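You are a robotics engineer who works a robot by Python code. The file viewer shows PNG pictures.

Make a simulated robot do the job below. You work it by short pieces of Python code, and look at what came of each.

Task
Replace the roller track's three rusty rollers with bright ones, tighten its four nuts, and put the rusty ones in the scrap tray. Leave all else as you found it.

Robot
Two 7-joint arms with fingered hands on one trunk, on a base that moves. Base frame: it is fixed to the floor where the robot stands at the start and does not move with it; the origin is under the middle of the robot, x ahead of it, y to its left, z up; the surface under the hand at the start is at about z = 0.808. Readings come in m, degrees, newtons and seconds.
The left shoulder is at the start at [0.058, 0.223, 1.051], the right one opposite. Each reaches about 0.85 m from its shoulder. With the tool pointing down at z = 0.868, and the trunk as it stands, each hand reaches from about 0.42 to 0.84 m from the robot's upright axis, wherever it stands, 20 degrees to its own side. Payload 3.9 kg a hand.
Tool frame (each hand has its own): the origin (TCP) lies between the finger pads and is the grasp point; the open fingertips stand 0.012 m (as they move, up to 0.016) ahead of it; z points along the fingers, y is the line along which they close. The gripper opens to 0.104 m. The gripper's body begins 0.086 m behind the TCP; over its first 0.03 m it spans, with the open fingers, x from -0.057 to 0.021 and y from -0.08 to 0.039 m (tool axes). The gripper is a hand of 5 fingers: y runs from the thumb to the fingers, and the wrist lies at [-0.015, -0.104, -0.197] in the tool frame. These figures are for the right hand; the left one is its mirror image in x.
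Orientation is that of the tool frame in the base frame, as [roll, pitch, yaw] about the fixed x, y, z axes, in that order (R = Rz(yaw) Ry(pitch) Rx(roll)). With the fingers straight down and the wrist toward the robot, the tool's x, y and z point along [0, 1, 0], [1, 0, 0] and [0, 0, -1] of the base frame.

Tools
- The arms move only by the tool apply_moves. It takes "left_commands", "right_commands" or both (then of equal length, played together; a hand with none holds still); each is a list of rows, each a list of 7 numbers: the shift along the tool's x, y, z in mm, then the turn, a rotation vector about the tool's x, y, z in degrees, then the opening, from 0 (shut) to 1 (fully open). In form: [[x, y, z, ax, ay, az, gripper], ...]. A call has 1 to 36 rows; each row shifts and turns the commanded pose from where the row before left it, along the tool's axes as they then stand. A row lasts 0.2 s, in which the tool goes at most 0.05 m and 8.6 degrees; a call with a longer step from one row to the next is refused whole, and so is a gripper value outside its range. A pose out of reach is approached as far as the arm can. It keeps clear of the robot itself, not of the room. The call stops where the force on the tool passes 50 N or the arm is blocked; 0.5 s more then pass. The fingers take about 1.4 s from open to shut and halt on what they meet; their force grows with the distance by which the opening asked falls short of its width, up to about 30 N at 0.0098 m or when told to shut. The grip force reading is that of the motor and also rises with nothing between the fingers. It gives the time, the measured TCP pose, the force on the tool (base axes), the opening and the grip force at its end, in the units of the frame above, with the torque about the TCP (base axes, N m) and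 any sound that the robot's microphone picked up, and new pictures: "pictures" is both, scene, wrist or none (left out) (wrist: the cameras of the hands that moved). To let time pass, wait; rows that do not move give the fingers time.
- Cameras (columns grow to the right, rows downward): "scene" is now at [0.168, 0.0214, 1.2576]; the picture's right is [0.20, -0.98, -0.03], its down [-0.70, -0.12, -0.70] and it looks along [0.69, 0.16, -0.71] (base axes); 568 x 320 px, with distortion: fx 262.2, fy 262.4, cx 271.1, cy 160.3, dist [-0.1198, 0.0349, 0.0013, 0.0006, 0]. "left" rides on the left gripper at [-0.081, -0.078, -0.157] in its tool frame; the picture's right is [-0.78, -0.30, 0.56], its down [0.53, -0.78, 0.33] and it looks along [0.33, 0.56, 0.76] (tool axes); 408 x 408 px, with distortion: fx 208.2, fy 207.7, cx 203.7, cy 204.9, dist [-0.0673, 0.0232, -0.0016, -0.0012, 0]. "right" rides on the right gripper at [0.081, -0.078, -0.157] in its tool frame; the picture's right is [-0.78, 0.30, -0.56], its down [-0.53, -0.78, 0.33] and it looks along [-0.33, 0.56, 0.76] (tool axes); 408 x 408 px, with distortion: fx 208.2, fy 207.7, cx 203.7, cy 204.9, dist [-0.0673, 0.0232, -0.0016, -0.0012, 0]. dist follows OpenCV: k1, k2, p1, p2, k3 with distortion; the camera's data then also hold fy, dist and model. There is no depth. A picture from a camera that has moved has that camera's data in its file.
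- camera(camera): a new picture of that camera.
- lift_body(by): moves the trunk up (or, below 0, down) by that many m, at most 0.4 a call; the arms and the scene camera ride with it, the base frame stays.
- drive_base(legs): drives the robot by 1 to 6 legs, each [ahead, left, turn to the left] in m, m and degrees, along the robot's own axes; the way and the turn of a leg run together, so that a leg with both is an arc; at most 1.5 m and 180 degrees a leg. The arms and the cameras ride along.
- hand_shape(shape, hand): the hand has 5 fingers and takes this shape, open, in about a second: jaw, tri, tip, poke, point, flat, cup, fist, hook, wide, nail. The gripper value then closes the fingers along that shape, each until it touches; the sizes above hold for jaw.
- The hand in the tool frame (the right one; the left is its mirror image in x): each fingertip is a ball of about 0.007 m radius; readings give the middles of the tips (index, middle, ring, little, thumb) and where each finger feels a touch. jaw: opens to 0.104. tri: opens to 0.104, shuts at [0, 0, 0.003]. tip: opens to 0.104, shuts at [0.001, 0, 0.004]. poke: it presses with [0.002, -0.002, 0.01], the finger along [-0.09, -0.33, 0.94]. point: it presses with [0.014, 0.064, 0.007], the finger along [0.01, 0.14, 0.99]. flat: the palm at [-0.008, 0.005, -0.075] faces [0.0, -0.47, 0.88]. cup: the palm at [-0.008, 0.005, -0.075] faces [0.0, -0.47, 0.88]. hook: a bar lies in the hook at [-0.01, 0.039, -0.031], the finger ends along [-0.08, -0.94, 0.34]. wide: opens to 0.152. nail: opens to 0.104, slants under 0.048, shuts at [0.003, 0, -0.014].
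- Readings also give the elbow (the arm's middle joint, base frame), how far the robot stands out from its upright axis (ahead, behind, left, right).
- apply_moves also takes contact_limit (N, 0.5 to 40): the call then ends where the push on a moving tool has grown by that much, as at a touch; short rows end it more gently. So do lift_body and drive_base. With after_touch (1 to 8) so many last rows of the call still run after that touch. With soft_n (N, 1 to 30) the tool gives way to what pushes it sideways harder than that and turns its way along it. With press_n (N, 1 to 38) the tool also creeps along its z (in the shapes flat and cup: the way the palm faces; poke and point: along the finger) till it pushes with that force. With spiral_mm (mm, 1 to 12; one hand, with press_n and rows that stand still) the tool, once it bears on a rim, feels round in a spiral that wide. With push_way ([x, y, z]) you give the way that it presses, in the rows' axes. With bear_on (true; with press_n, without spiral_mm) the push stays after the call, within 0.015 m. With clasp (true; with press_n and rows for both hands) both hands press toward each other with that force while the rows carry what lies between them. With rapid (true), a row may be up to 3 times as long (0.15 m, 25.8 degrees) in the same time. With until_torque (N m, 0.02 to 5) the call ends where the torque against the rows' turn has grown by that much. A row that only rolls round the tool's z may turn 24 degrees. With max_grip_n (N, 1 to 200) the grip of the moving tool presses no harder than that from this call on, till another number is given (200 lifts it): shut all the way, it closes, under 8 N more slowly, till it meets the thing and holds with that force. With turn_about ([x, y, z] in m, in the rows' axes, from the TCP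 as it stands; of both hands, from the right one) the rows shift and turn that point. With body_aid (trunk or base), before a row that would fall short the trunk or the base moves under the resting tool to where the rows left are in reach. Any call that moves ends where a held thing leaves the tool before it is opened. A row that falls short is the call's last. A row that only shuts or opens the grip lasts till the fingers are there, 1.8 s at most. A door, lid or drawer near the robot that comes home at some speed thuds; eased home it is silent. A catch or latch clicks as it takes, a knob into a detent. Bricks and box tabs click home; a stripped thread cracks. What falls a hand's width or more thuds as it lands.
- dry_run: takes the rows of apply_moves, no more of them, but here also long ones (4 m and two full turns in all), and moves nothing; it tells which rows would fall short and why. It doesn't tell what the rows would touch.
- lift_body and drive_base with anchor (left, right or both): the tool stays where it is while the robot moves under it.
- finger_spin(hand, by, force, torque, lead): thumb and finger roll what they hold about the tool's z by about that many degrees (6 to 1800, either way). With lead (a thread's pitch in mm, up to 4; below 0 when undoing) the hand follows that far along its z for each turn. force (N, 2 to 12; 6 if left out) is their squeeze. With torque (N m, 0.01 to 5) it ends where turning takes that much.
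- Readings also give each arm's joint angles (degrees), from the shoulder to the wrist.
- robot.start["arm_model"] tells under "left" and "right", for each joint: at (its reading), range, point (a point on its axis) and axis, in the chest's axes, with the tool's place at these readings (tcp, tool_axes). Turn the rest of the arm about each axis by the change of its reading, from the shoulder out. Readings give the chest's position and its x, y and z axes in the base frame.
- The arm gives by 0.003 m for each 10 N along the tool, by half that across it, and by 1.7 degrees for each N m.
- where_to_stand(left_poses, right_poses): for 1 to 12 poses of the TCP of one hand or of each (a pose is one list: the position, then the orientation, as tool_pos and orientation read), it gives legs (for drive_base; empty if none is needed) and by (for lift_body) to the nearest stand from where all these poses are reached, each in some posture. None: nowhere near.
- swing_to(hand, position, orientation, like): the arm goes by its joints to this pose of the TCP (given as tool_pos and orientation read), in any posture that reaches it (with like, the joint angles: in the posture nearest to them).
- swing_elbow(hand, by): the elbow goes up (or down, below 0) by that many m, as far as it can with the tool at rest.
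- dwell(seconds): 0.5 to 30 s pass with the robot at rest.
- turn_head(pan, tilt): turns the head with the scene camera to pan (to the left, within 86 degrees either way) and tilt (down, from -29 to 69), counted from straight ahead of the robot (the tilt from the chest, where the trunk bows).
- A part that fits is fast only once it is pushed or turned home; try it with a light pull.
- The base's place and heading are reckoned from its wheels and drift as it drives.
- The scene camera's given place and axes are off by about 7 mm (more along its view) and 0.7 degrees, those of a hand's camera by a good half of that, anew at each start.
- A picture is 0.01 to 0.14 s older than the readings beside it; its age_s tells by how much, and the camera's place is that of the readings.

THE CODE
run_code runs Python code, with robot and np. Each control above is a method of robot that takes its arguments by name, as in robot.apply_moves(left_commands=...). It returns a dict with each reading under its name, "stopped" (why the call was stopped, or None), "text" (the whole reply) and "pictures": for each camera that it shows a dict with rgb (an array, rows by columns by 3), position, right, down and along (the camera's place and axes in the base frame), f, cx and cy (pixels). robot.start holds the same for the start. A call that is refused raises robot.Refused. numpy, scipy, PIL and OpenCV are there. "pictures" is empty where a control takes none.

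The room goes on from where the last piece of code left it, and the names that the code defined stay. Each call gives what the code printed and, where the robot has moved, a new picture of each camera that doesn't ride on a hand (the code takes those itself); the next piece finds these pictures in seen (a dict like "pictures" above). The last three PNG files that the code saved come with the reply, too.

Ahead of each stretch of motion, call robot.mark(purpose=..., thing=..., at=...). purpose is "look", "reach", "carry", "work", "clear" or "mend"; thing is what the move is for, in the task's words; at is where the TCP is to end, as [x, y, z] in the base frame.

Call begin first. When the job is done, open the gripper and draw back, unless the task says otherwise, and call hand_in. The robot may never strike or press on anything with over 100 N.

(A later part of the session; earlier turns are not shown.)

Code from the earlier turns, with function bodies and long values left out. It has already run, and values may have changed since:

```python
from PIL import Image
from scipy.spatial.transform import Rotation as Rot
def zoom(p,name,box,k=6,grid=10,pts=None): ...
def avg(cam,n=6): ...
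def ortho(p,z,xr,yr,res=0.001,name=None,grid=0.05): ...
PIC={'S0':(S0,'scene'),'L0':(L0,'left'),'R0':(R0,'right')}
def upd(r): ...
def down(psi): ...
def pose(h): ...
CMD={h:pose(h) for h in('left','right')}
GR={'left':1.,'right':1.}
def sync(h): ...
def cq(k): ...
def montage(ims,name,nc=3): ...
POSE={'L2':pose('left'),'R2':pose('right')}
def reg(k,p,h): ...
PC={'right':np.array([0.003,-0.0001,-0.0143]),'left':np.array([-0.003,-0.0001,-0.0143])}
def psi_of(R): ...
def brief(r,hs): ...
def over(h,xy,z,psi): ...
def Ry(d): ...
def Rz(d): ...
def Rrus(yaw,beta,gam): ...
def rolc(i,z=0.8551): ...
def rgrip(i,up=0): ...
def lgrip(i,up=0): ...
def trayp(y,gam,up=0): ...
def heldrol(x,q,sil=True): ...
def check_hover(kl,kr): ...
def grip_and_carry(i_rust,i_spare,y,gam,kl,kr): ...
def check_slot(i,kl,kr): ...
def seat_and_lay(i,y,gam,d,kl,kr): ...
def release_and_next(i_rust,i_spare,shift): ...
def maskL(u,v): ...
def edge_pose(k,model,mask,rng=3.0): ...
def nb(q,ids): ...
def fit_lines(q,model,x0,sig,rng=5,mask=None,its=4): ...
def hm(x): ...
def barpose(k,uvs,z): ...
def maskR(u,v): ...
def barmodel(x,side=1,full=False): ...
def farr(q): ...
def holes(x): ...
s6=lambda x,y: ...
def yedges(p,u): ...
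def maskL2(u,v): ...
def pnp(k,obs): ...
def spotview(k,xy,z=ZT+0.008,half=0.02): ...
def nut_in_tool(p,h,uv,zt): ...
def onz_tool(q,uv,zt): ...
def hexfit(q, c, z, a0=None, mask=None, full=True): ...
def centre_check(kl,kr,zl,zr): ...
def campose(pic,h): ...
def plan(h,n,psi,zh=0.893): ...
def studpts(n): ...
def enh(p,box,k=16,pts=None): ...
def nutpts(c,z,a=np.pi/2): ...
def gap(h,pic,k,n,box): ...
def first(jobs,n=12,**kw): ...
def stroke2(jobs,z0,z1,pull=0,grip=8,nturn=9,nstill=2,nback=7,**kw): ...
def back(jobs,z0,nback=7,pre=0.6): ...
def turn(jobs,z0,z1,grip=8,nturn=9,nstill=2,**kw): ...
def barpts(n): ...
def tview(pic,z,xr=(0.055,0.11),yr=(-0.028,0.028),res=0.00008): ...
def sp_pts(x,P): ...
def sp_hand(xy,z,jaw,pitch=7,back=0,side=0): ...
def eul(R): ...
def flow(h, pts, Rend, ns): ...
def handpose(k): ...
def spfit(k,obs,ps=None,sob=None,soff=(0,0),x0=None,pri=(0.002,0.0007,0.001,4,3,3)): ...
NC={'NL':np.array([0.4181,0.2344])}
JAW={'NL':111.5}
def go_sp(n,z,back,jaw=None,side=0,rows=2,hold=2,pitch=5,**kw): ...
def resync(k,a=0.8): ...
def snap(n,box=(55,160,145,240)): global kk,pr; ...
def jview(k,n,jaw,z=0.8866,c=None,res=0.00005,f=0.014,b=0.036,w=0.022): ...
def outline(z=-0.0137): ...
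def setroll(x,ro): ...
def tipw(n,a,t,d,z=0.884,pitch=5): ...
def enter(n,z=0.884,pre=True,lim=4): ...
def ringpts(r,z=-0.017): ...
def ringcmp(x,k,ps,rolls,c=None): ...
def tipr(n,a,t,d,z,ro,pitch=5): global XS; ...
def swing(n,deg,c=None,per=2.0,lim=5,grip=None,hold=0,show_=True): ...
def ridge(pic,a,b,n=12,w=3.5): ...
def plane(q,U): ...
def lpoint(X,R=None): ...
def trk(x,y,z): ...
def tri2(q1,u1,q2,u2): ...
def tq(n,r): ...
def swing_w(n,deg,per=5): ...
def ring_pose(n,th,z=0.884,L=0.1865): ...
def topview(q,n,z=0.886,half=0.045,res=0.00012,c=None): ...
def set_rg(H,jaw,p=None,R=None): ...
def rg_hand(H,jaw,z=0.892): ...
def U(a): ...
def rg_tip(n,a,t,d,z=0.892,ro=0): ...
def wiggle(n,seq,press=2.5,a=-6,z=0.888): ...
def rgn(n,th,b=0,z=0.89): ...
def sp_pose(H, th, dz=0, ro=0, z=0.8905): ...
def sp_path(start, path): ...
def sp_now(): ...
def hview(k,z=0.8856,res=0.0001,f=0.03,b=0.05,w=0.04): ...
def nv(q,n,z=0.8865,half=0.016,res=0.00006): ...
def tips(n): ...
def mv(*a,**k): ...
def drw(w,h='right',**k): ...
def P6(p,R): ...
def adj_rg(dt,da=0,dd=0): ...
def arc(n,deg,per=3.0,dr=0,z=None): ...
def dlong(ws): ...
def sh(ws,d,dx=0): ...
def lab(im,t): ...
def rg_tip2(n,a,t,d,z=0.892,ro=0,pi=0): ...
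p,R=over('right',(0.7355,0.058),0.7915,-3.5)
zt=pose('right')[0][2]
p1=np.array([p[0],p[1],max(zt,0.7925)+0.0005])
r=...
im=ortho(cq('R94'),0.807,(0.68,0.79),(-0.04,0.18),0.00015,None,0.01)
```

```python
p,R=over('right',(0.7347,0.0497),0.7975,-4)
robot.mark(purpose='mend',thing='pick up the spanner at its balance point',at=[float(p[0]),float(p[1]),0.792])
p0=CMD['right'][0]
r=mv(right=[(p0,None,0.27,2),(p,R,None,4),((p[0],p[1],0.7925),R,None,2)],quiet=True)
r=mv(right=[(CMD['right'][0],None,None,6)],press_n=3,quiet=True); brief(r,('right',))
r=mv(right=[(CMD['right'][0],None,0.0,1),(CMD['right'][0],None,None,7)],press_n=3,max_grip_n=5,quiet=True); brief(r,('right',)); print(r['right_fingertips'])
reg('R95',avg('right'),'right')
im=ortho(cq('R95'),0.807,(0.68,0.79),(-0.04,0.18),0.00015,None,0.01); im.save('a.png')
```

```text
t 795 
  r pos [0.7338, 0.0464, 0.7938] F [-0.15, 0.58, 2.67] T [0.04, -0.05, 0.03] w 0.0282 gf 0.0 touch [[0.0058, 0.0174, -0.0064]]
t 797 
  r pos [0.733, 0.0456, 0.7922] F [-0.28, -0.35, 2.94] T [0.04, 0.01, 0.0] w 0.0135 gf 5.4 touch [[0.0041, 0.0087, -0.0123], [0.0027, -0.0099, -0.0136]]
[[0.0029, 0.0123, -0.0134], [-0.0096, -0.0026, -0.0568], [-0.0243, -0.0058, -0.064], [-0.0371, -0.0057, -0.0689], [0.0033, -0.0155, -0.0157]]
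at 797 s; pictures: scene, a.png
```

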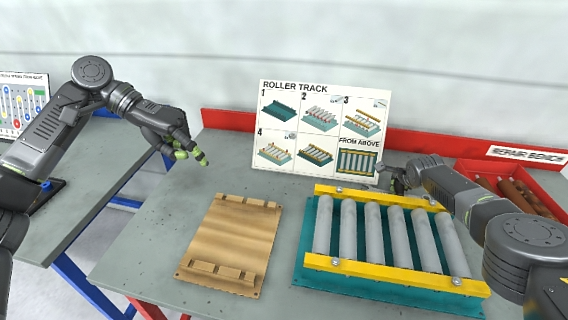

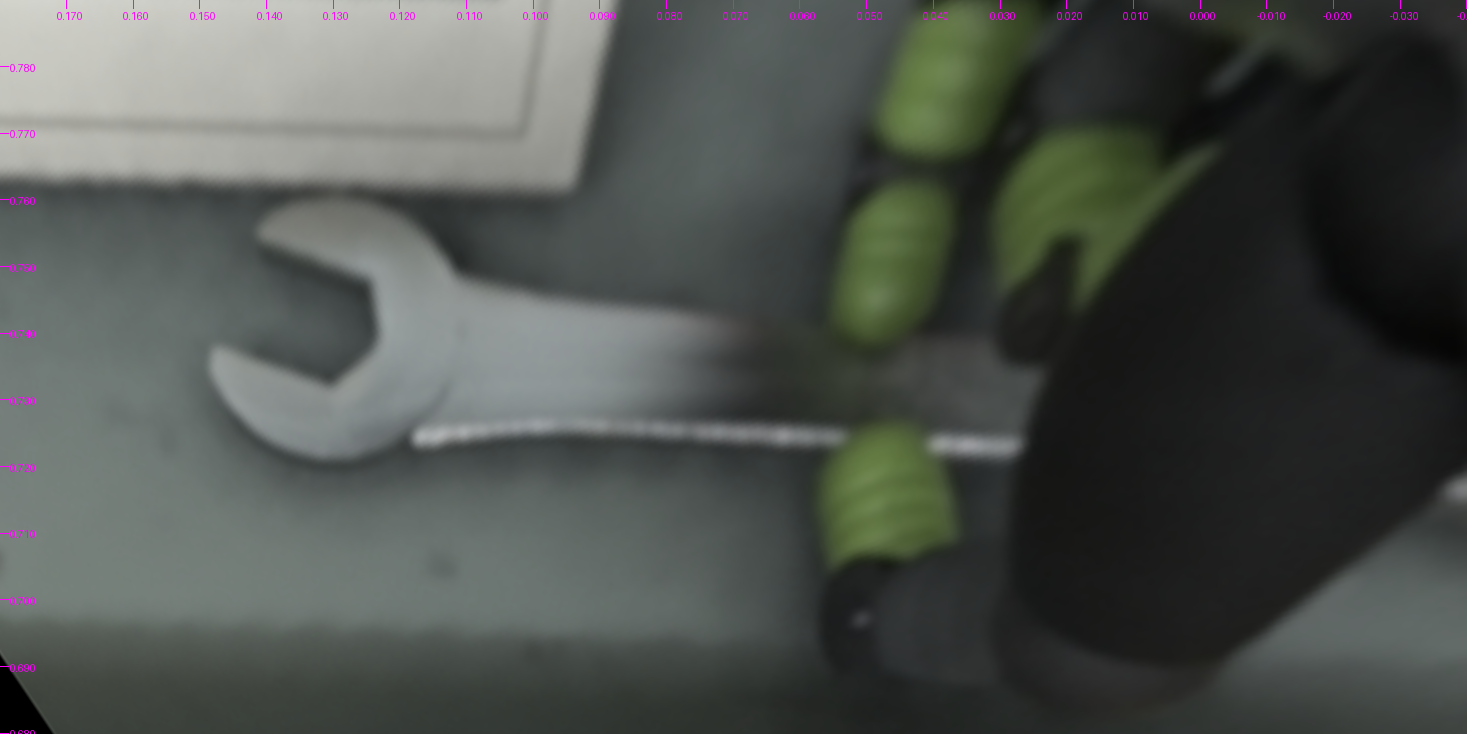

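```python
p,R=CMD['right']
robot.mark(purpose='carry',thing='spanner back onto the track',at=[0.728,0.03,0.83])
w=[(p+[-0.001,-0.008,0.003],down(0),None,2),(p+[-0.003,-0.014,0.038],down(0),None,5)]
r=mv(right=w+[(w[-1][0],None,None,2)],quiet=True,max_grip_n=6); brief(r,('right',)); print(r['right_fingertips'])
reg('R96',avg('right'),'right'); PIC['S17']=(avg('scene',12),'scene')
montage([Image.fromarray(PIC['R96'][0]['rgb']).resize((900,900),Image.BICUBIC),zoom(PIC['S17'][0],None,(330,130,450,220),k=8)],'h.png',2)
```

```text
t 799 
  r pos [0.7307, 0.0311, 0.8297] F [-0.21, 0.18, -1.11] T [0.0, 0.02, -0.01] w 0.0123 gf 4.7 touch [[0.0027, 0.0074, -0.0108], [0.0025, -0.0104, -0.01]]
[[0.0041, 0.0129, -0.0142], [-0.0096, -0.0026, -0.0568], [-0.0249, -0.005, -0.0634], [-0.0357, -0.006, -0.0686], [0.0033, -0.0155, -0.0157]]
at 799 s; pictures: scene, h.png
```

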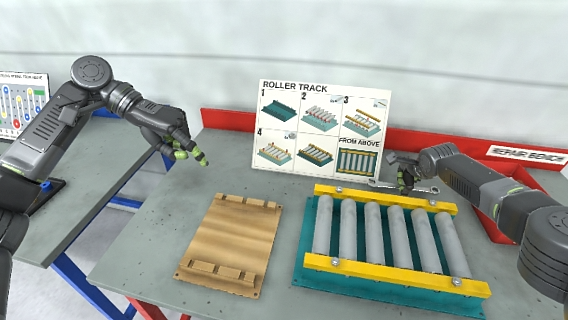

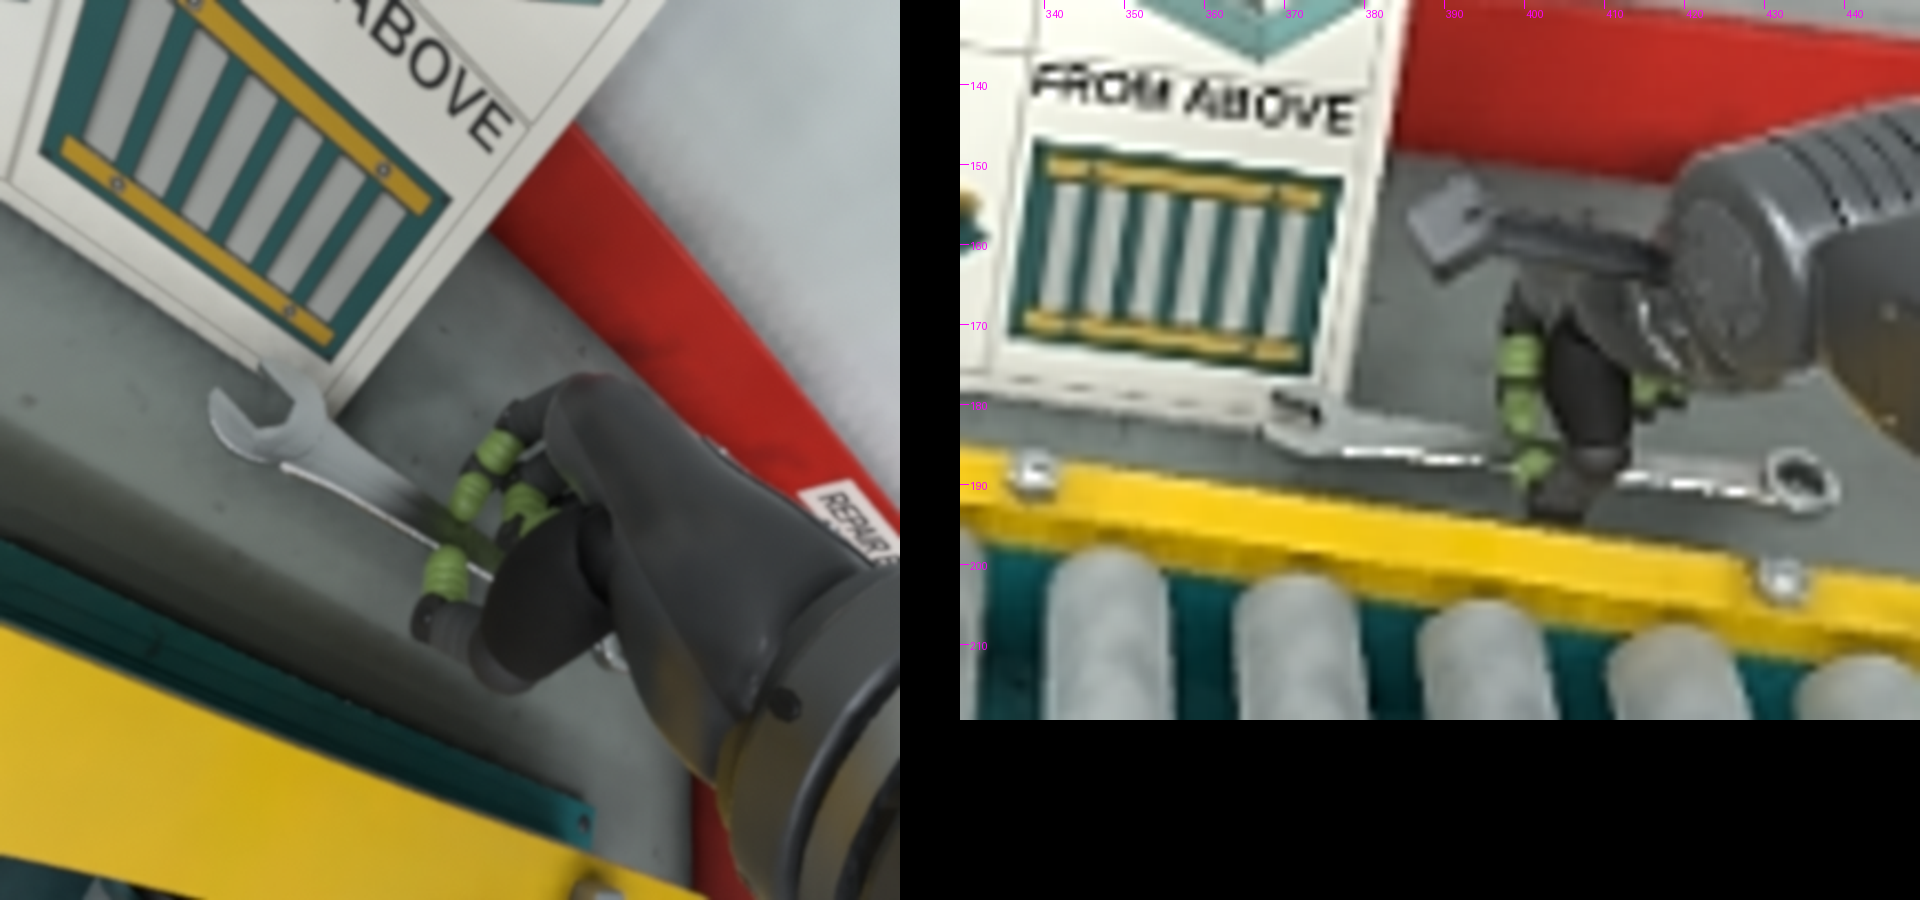

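```python
q=cq('R96'); qs=cq('S17'); p,R=POSE['R96']
montage([ortho(q,0.8395,(0.69,0.78),(0.0,0.15),0.00015,None,0.01),ortho(qs,0.8395,(0.69,0.78),(-0.09,0.15),0.00025,None,0.01)],'a.png',2)
print(p,psi_of(R))
```

```text
[0.7307 0.0311 0.8297] -0.2000000000000045
at 799 s; pictures: a.png
```

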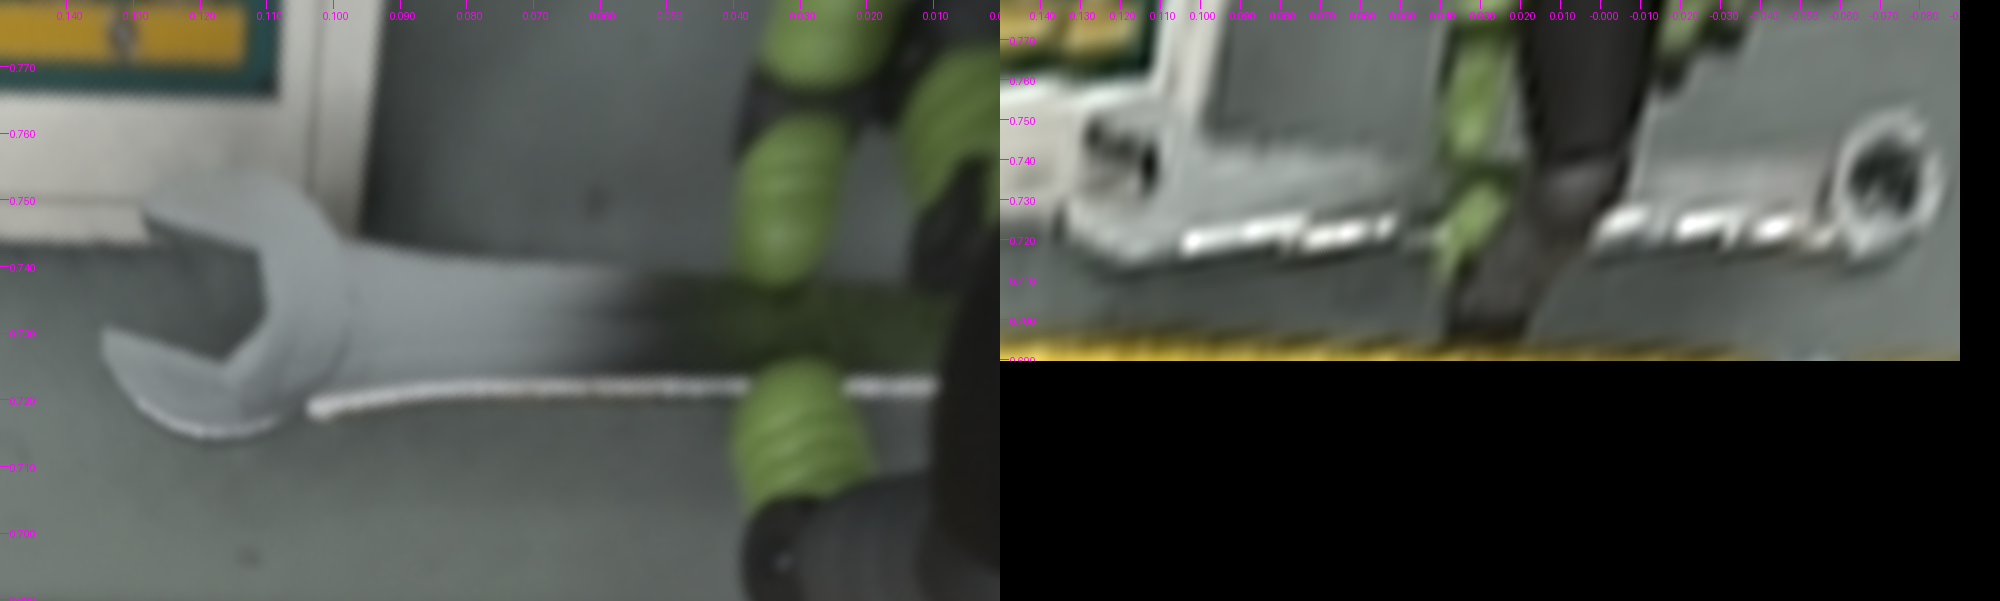

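```python
p,R=CMD['right']; Rg=down(-29.2); tgt=np.array([0.5827,0.1006,0.8714])
robot.mark(purpose='carry',thing='spanner back onto the track',at=[float(v) for v in tgt])
w=[((0.722,0.031,0.875),down(-1),None,5),((0.708,0.036,0.903),down(-4),None,4),((0.66,0.062,0.910),down(-14),None,4),((0.605,0.09,0.905),down(-25),None,4),((tgt[0],tgt[1],0.889),Rg,None,4),((tgt[0],tgt[1],0.880),Rg,None,2)]
drw(w)
r=mv(right=w,quiet=True); brief(r,('right',))
if not r['stopped']:
    r=mv(right=[((tgt[0],tgt[1],0.8695),Rg,None,4)],contact_limit=1.5,quiet=True); brief(r,('right',))
reg('R97',avg('right'),'right'); PIC['S18']=(avg('scene',12),'scene')
montage([ortho(cq(k),0.884,(0.50,0.67),(-0.03,0.25),0.0003,None,0.02) for k in('R97','S18')],'a.png',2)
```

```text
23 rows: every row is in reach
t 805 
  r pos [0.5837, 0.1029, 0.8798] F None T [0.01, 0.0, -0.01] w 0.0117 gf 6.1 touch [[0.0037, 0.0073, -0.0133], [-0.0002, -0.0099, -0.0081]]
t 806 stopped in row 4 (right hand): the force on the tool changed by as much as was asked; the commanded pose now lies on the row's line, as far along as the tool got
  r pos [0.5847, 0.1035, 0.8727] F None T [-0.01, -0.02, 0.0] w 0.0121 gf 5.7 touch [[0.0017, 0.008, -0.0116], [0.0008, -0.0088, -0.0073]]
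at 806 s; pictures: scene, a.png
```

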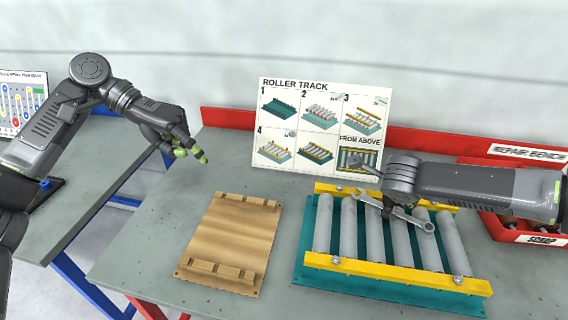

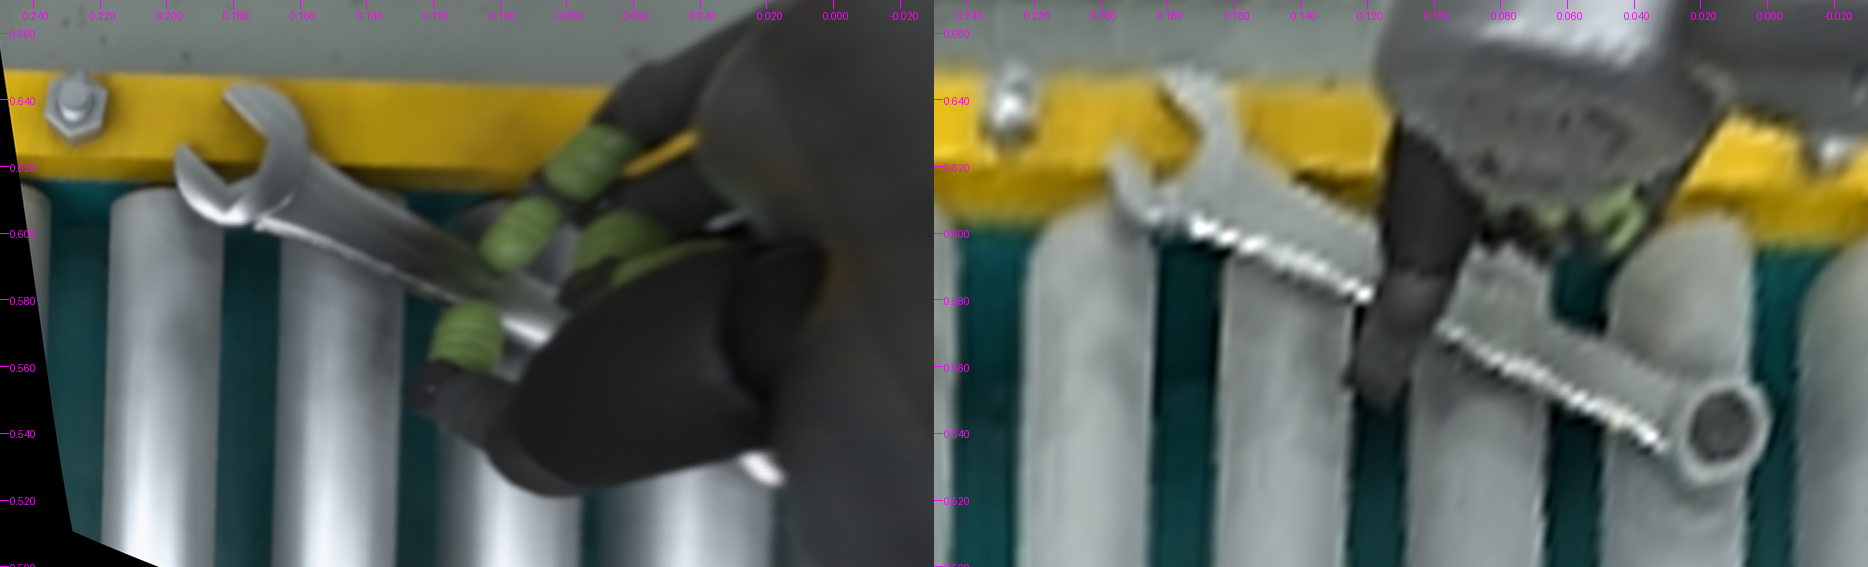

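```python
q=cq('R97')
for a0 in (105,111,117):
    x,m=hexfit(q,NC['FL'],0.8865,np.radians(a0-30)); print('FL',x[:2].round(4),(np.degrees(x[2])+30))
nv(q,'FL').save('b.png')
p,R=CMD['right']
w=[(p+[0.003,0,0.0005],down(-30),None,2),(p+[0.003,0,-0.0015],None,None,1),(p+[0.003,0,-0.0015],None,0.24,1),(p+[0.003,0,-0.0015],None,None,3)]
r=mv(right=w,quiet=True); brief(r,('right',))
robot.mark(purpose='clear',thing='let go of the spanner to take it by the ring',at=[0.56,0.06,0.925])
p=CMD['right'][0]
r=mv(right=[(p+[0,0,0.02],None,None,3),((0.555,0.045,0.925),down(-25),None,4),((0.555,0.045,0.925),None,None,1)],quiet=True); brief(r,('right',))
reg('R98',avg('right'),'right'); PIC['S19']=(avg('scene',12),'scene')
montage([ortho(cq(k),0.885,(0.50,0.67),(-0.03,0.25),0.0003,None,0.02) for k in('R98','S19')],'a.png',2)
```

```text
n 38 med 1.39
FL [0.6376 0.227 ] 108.71798366989992
n 36 med 1.17
FL [0.6377 0.2271] 110.09420300884253
n 32 med 1.26
FL [0.6376 0.2269] 108.17158560883392
t 809 
  r pos [0.586, 0.1023, 0.8724] F [0.1, -0.29, -0.08] T [0.03, 0.02, -0.03] w 0.0249 gf 0.0 touch []
t 811 
  r pos [0.552, 0.0446, 0.927] F None T [0.0, -0.01, 0.03] w 0.0249 gf 0.0 touch []
at 811 s; pictures: scene, b.png, a.png
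```

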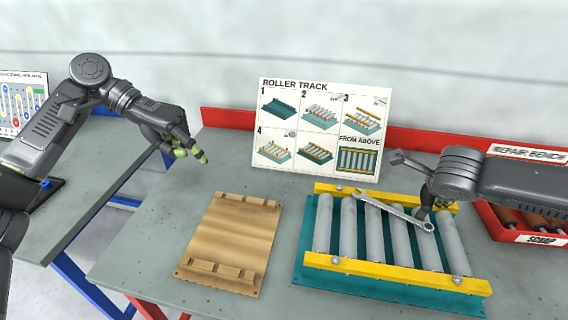

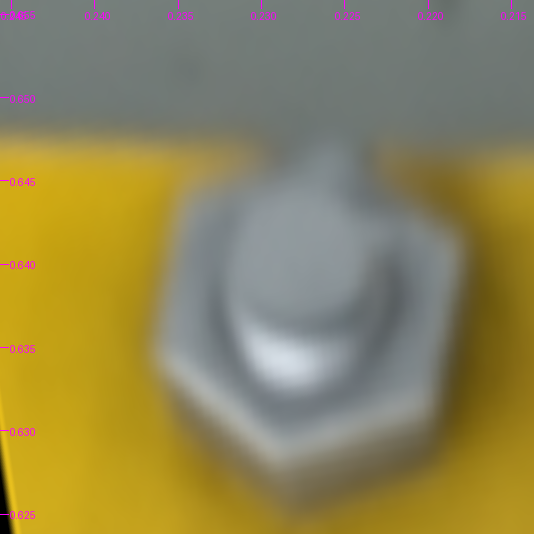

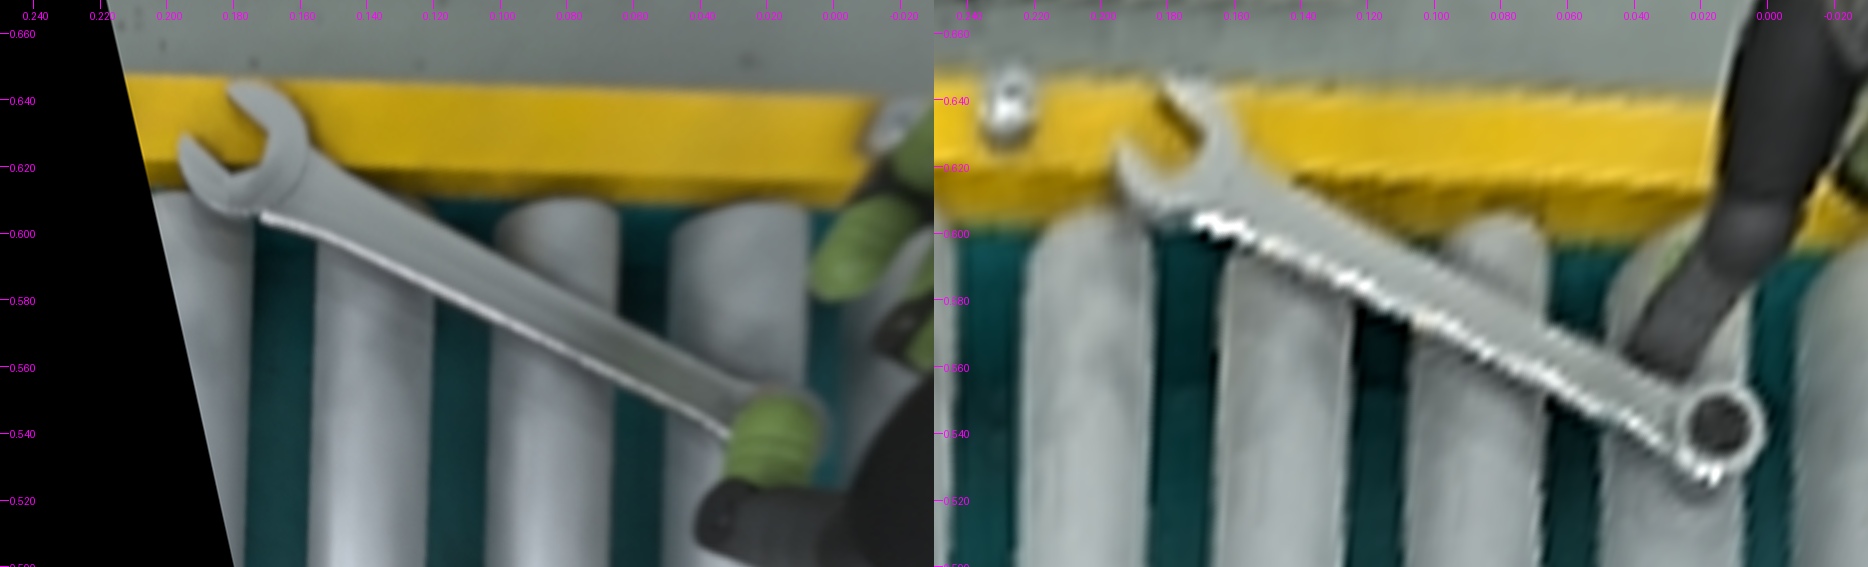

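```python
robot.mark(purpose='reach',thing='spanner ring, for the far-left nut',at=[0.54,0.014,0.8865])
r=upd(robot.drive_base(legs=[[0.0,0.16,0.0]],anchor='right')); sync('right'); sync('left'); print(r['stopped'],r['robot x, y, heading'],r['right_tool_pos'])
r=upd(robot.hand_shape(shape='tri',hand='right')); GR['right']=1.0
reg('R99',avg('right'),'right'); PIC['S20']=(avg('scene',12),'scene')
ortho(cq('R98'),0.8856,(0.50,0.67),(-0.03,0.22),0.00015,'b.png',0.01)
ortho(cq('R99'),0.8856,(0.50,0.67),(-0.03,0.22),0.00015,'a.png',0.01)
```

```text
None [-0.0032, 0.4367, -0.2] [0.5516, 0.0442, 0.9267]
at 816 s; pictures: scene, b.png, a.png
```

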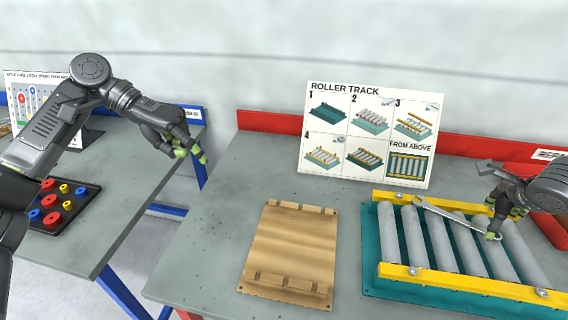

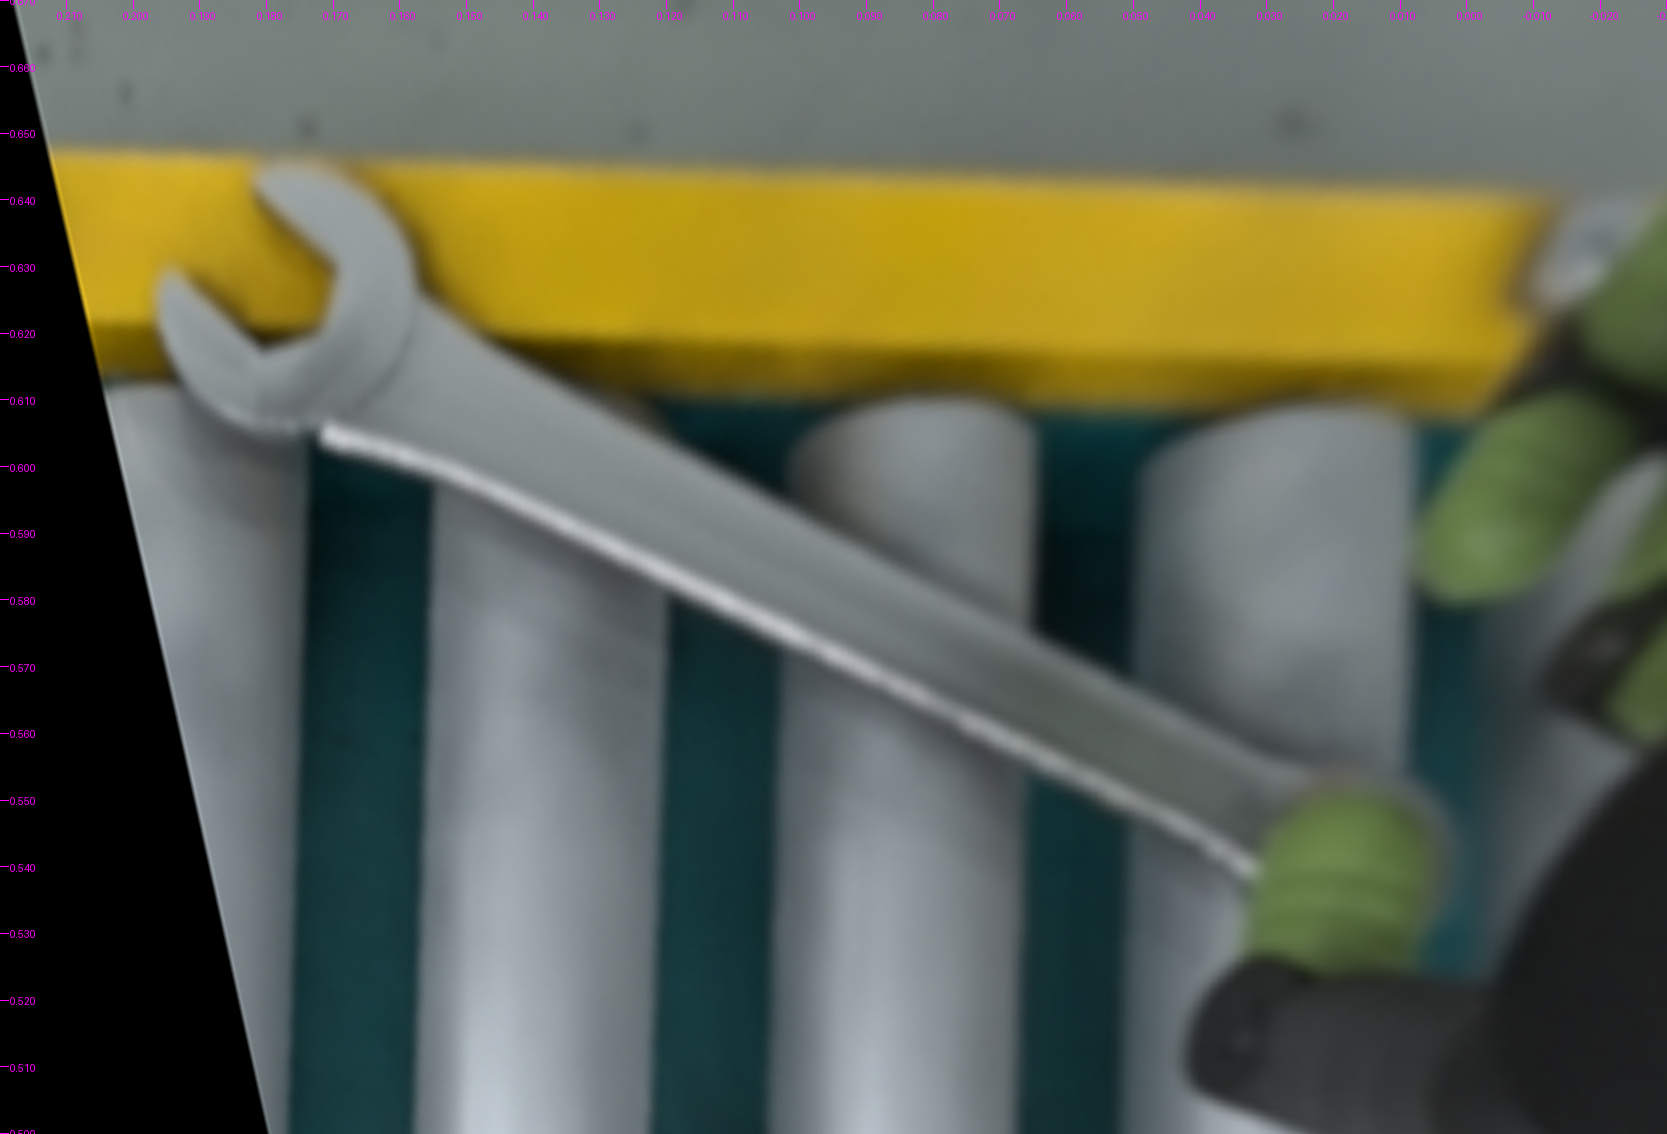

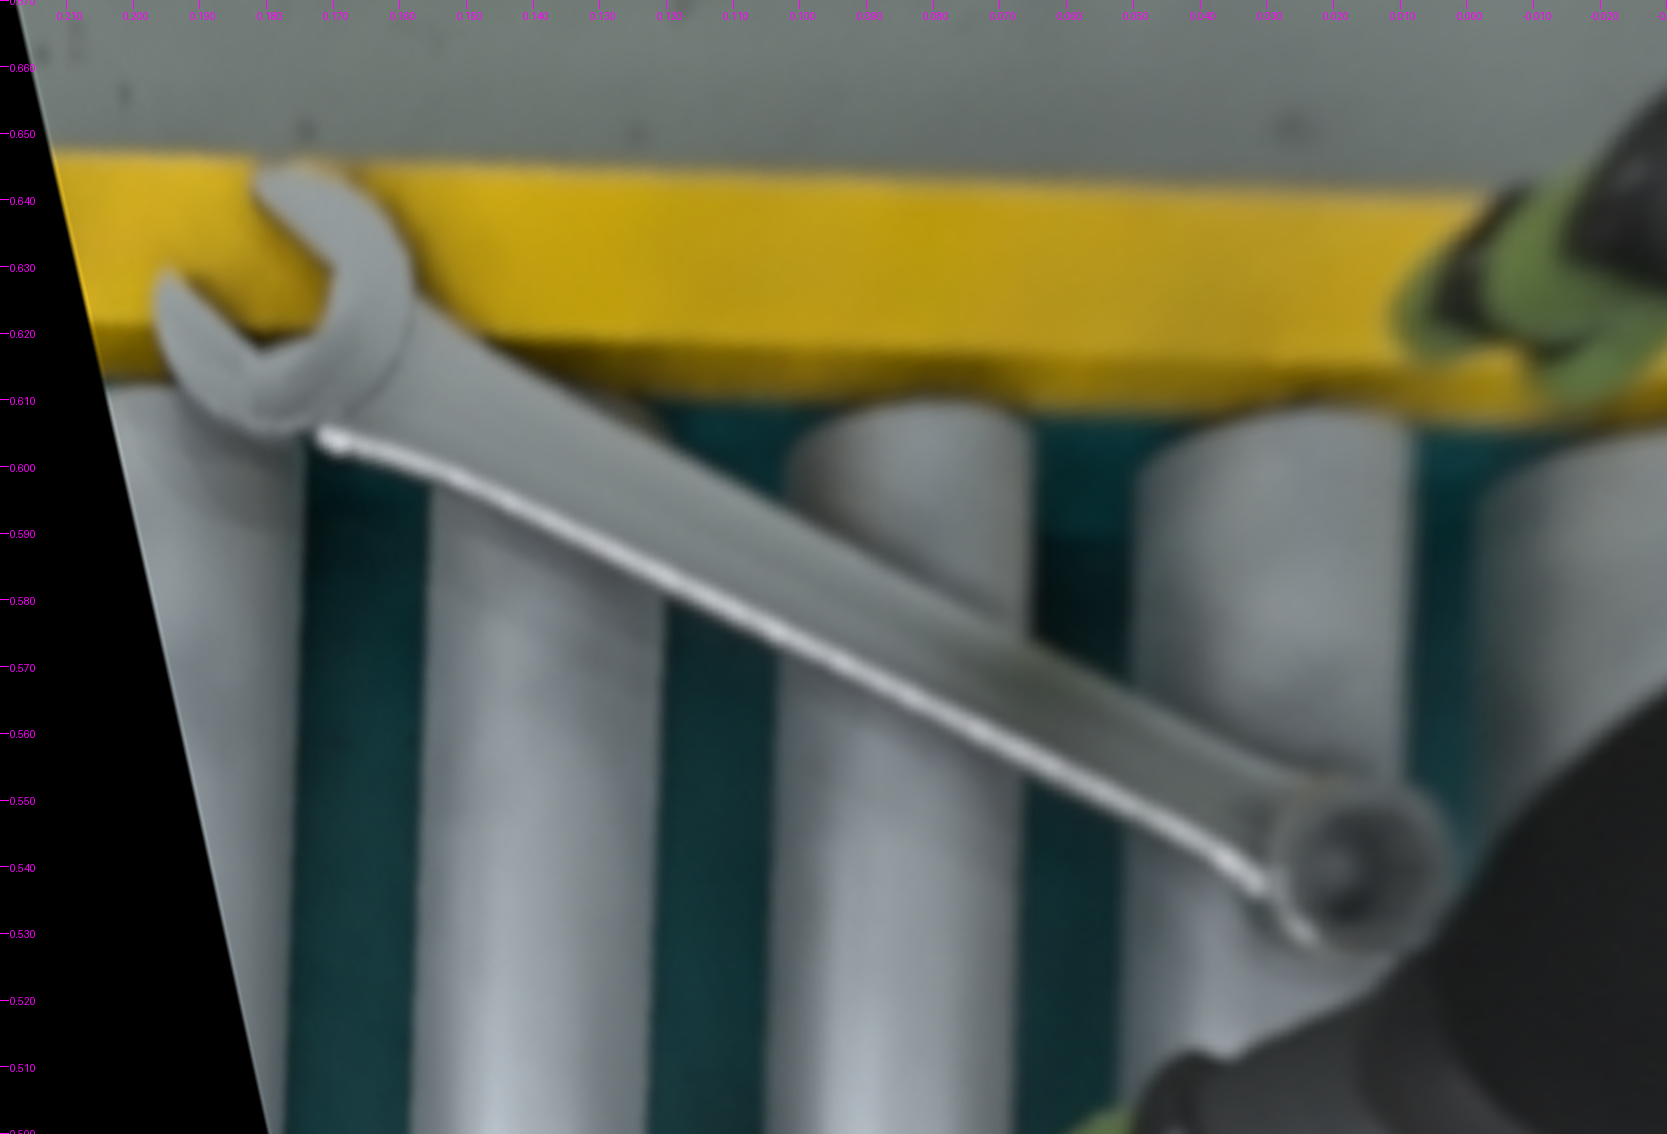

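```python
NC['FL']=np.array([0.6376,0.2275]); JAW['FL']=49.5
Rg=down(-25); ring=np.array([0.5405,0.0155]); pt=np.array([*(ring+0.003*U(65)),0])
r=mv(right=[(pt+[0,0,0.912],Rg,0.45,4),(pt+[0,0,0.902],Rg,0.28,2),(pt+[0,0,0.902],None,None,3)],quiet=True,max_grip_n=20); brief(r,('right',)); print(r['right_fingertips'])
r=mv(right=[(pt+[0,0,0.8845],Rg,None,5)],contact_limit=2,quiet=True); brief(r,('right',)); print(r['right_fingertips'])
reg('R100',avg('right'),'right')
montage([zoom(PIC[k][0],None,(160,185,250,300),k=7,grid=0) for k in ('R68','R100')],'a.png',3)
```

```text
t 818 
  r pos [0.542, 0.0185, 0.9007] F [0.07, -0.16, -0.21] T [0.0, -0.01, 0.04] w 0.0293 gf 0.1 touch []
[[0.0078, 0.0218, 0.0049], [-0.0089, 0.022, 0.0039], [-0.0247, -0.0068, -0.0545], [-0.0371, -0.0075, -0.0616], [-0.0001, -0.022, 0.0026]]
t 820 stopped in row 5 (right hand): the force on the tool changed by as much as was asked; the commanded pose now lies on the row's line, as far along as the tool got
  r pos [0.5432, 0.0209, 0.887] F None T [-0.01, -0.01, 0.02] w 0.0293 gf 0.0 touch [[0.0063, 0.0235, 0.0112]]
[[0.0081, 0.0211, 0.0038], [-0.0089, 0.022, 0.0039], [-0.0247, -0.0068, -0.0545], [-0.0371, -0.0075, -0.0616], [-0.0001, -0.022, 0.0026]]
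at 820 s; pictures: scene, a.png
```

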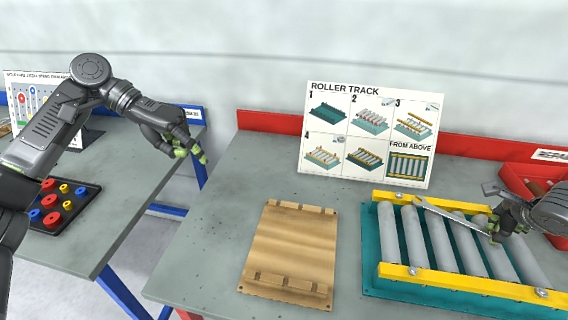

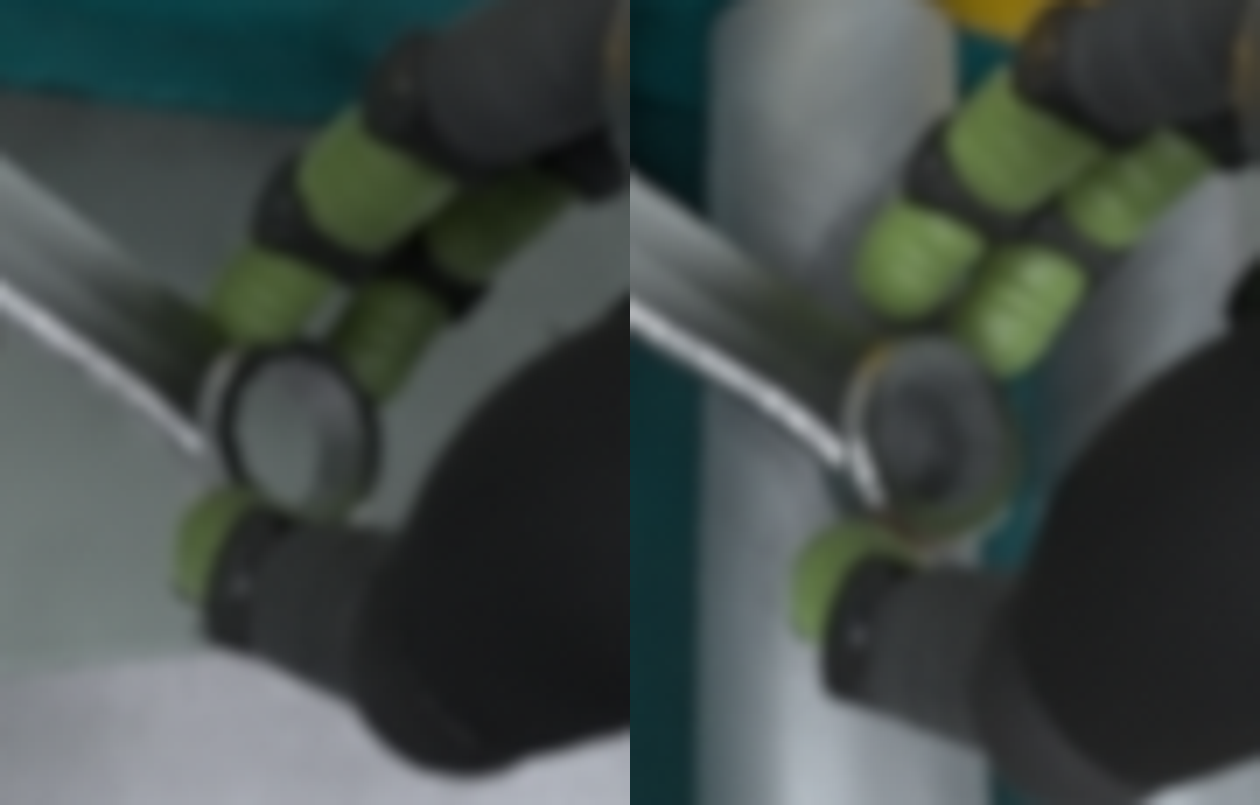

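```python
Q=Rot.from_rotvec(-np.radians(4)*np.array([*U(65),0])).as_matrix()@Rot.from_rotvec(-np.radians(3)*np.array([*U(155),0])).as_matrix()
R1=Q@Rg; cen=np.array([*ring,0.8803]); p1=cen-R1@np.array([-0.002,0,0.0036]); print(p1)
r=mv(right=[(p1+[0,0,0.002],R1,0.215,3),(p1,R1,None,2),(p1,None,None,2)],contact_limit=5,quiet=True); brief(r,('right',)); print(r['right_fingertips'],r['right_contact_force'])
r=mv(right=[(CMD['right'][0],None,0.0,1),(CMD['right'][0],None,None,4)],max_grip_n=18,quiet=True); brief(r,('right',)); print(r['right_fingertips'])
reg('R101',avg('right'),'right')
montage([zoom(PIC[k][0],None,(160,185,250,300),k=7,grid=0) for k in ('R68','R101')],'b.png',3)
ortho(cq('R101'),0.8856,(0.50,0.67),(-0.03,0.22),0.00015,'a.png',0.01)
```

```text
[0.541  0.0172 0.884 ]
t 822 
  r pos [0.5404, 0.0155, 0.8857] F [0.35, 0.96, 4.39] T [0.0, 0.06, -0.03] w 0.0241 gf 4.5 touch [[0.0048, 0.012, 0.0038], [-0.0078, 0.0138, 0.0037], [-0.0032, -0.0155, 0.0088]]
[[0.0079, 0.0174, 0.0039], [-0.0094, 0.0188, 0.0039], [-0.0251, -0.0059, -0.0602], [-0.0354, -0.0071, -0.0676], [0.0018, -0.0165, 0.0023]] [1.0, 1.4, 3.6]
t 824 
  r pos [0.5399, 0.0154, 0.8857] F [-0.45, 1.18, 4.12] T [0.04, 0.03, -0.03] w 0.0209 gf 17.9 touch [[0.0079, 0.0122, 0.0046], [-0.0084, 0.0127, 0.0031], [-0.0011, -0.0117, 0.0038]]
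[[0.0087, 0.0164, 0.0023], [-0.008, 0.0183, 0.0034], [-0.0253, -0.0047, -0.0648], [-0.0374, -0.0049, -0.071], [0.0015, -0.0161, 0.0021]]
at 824 s; pictures: scene, b.png, a.png
```

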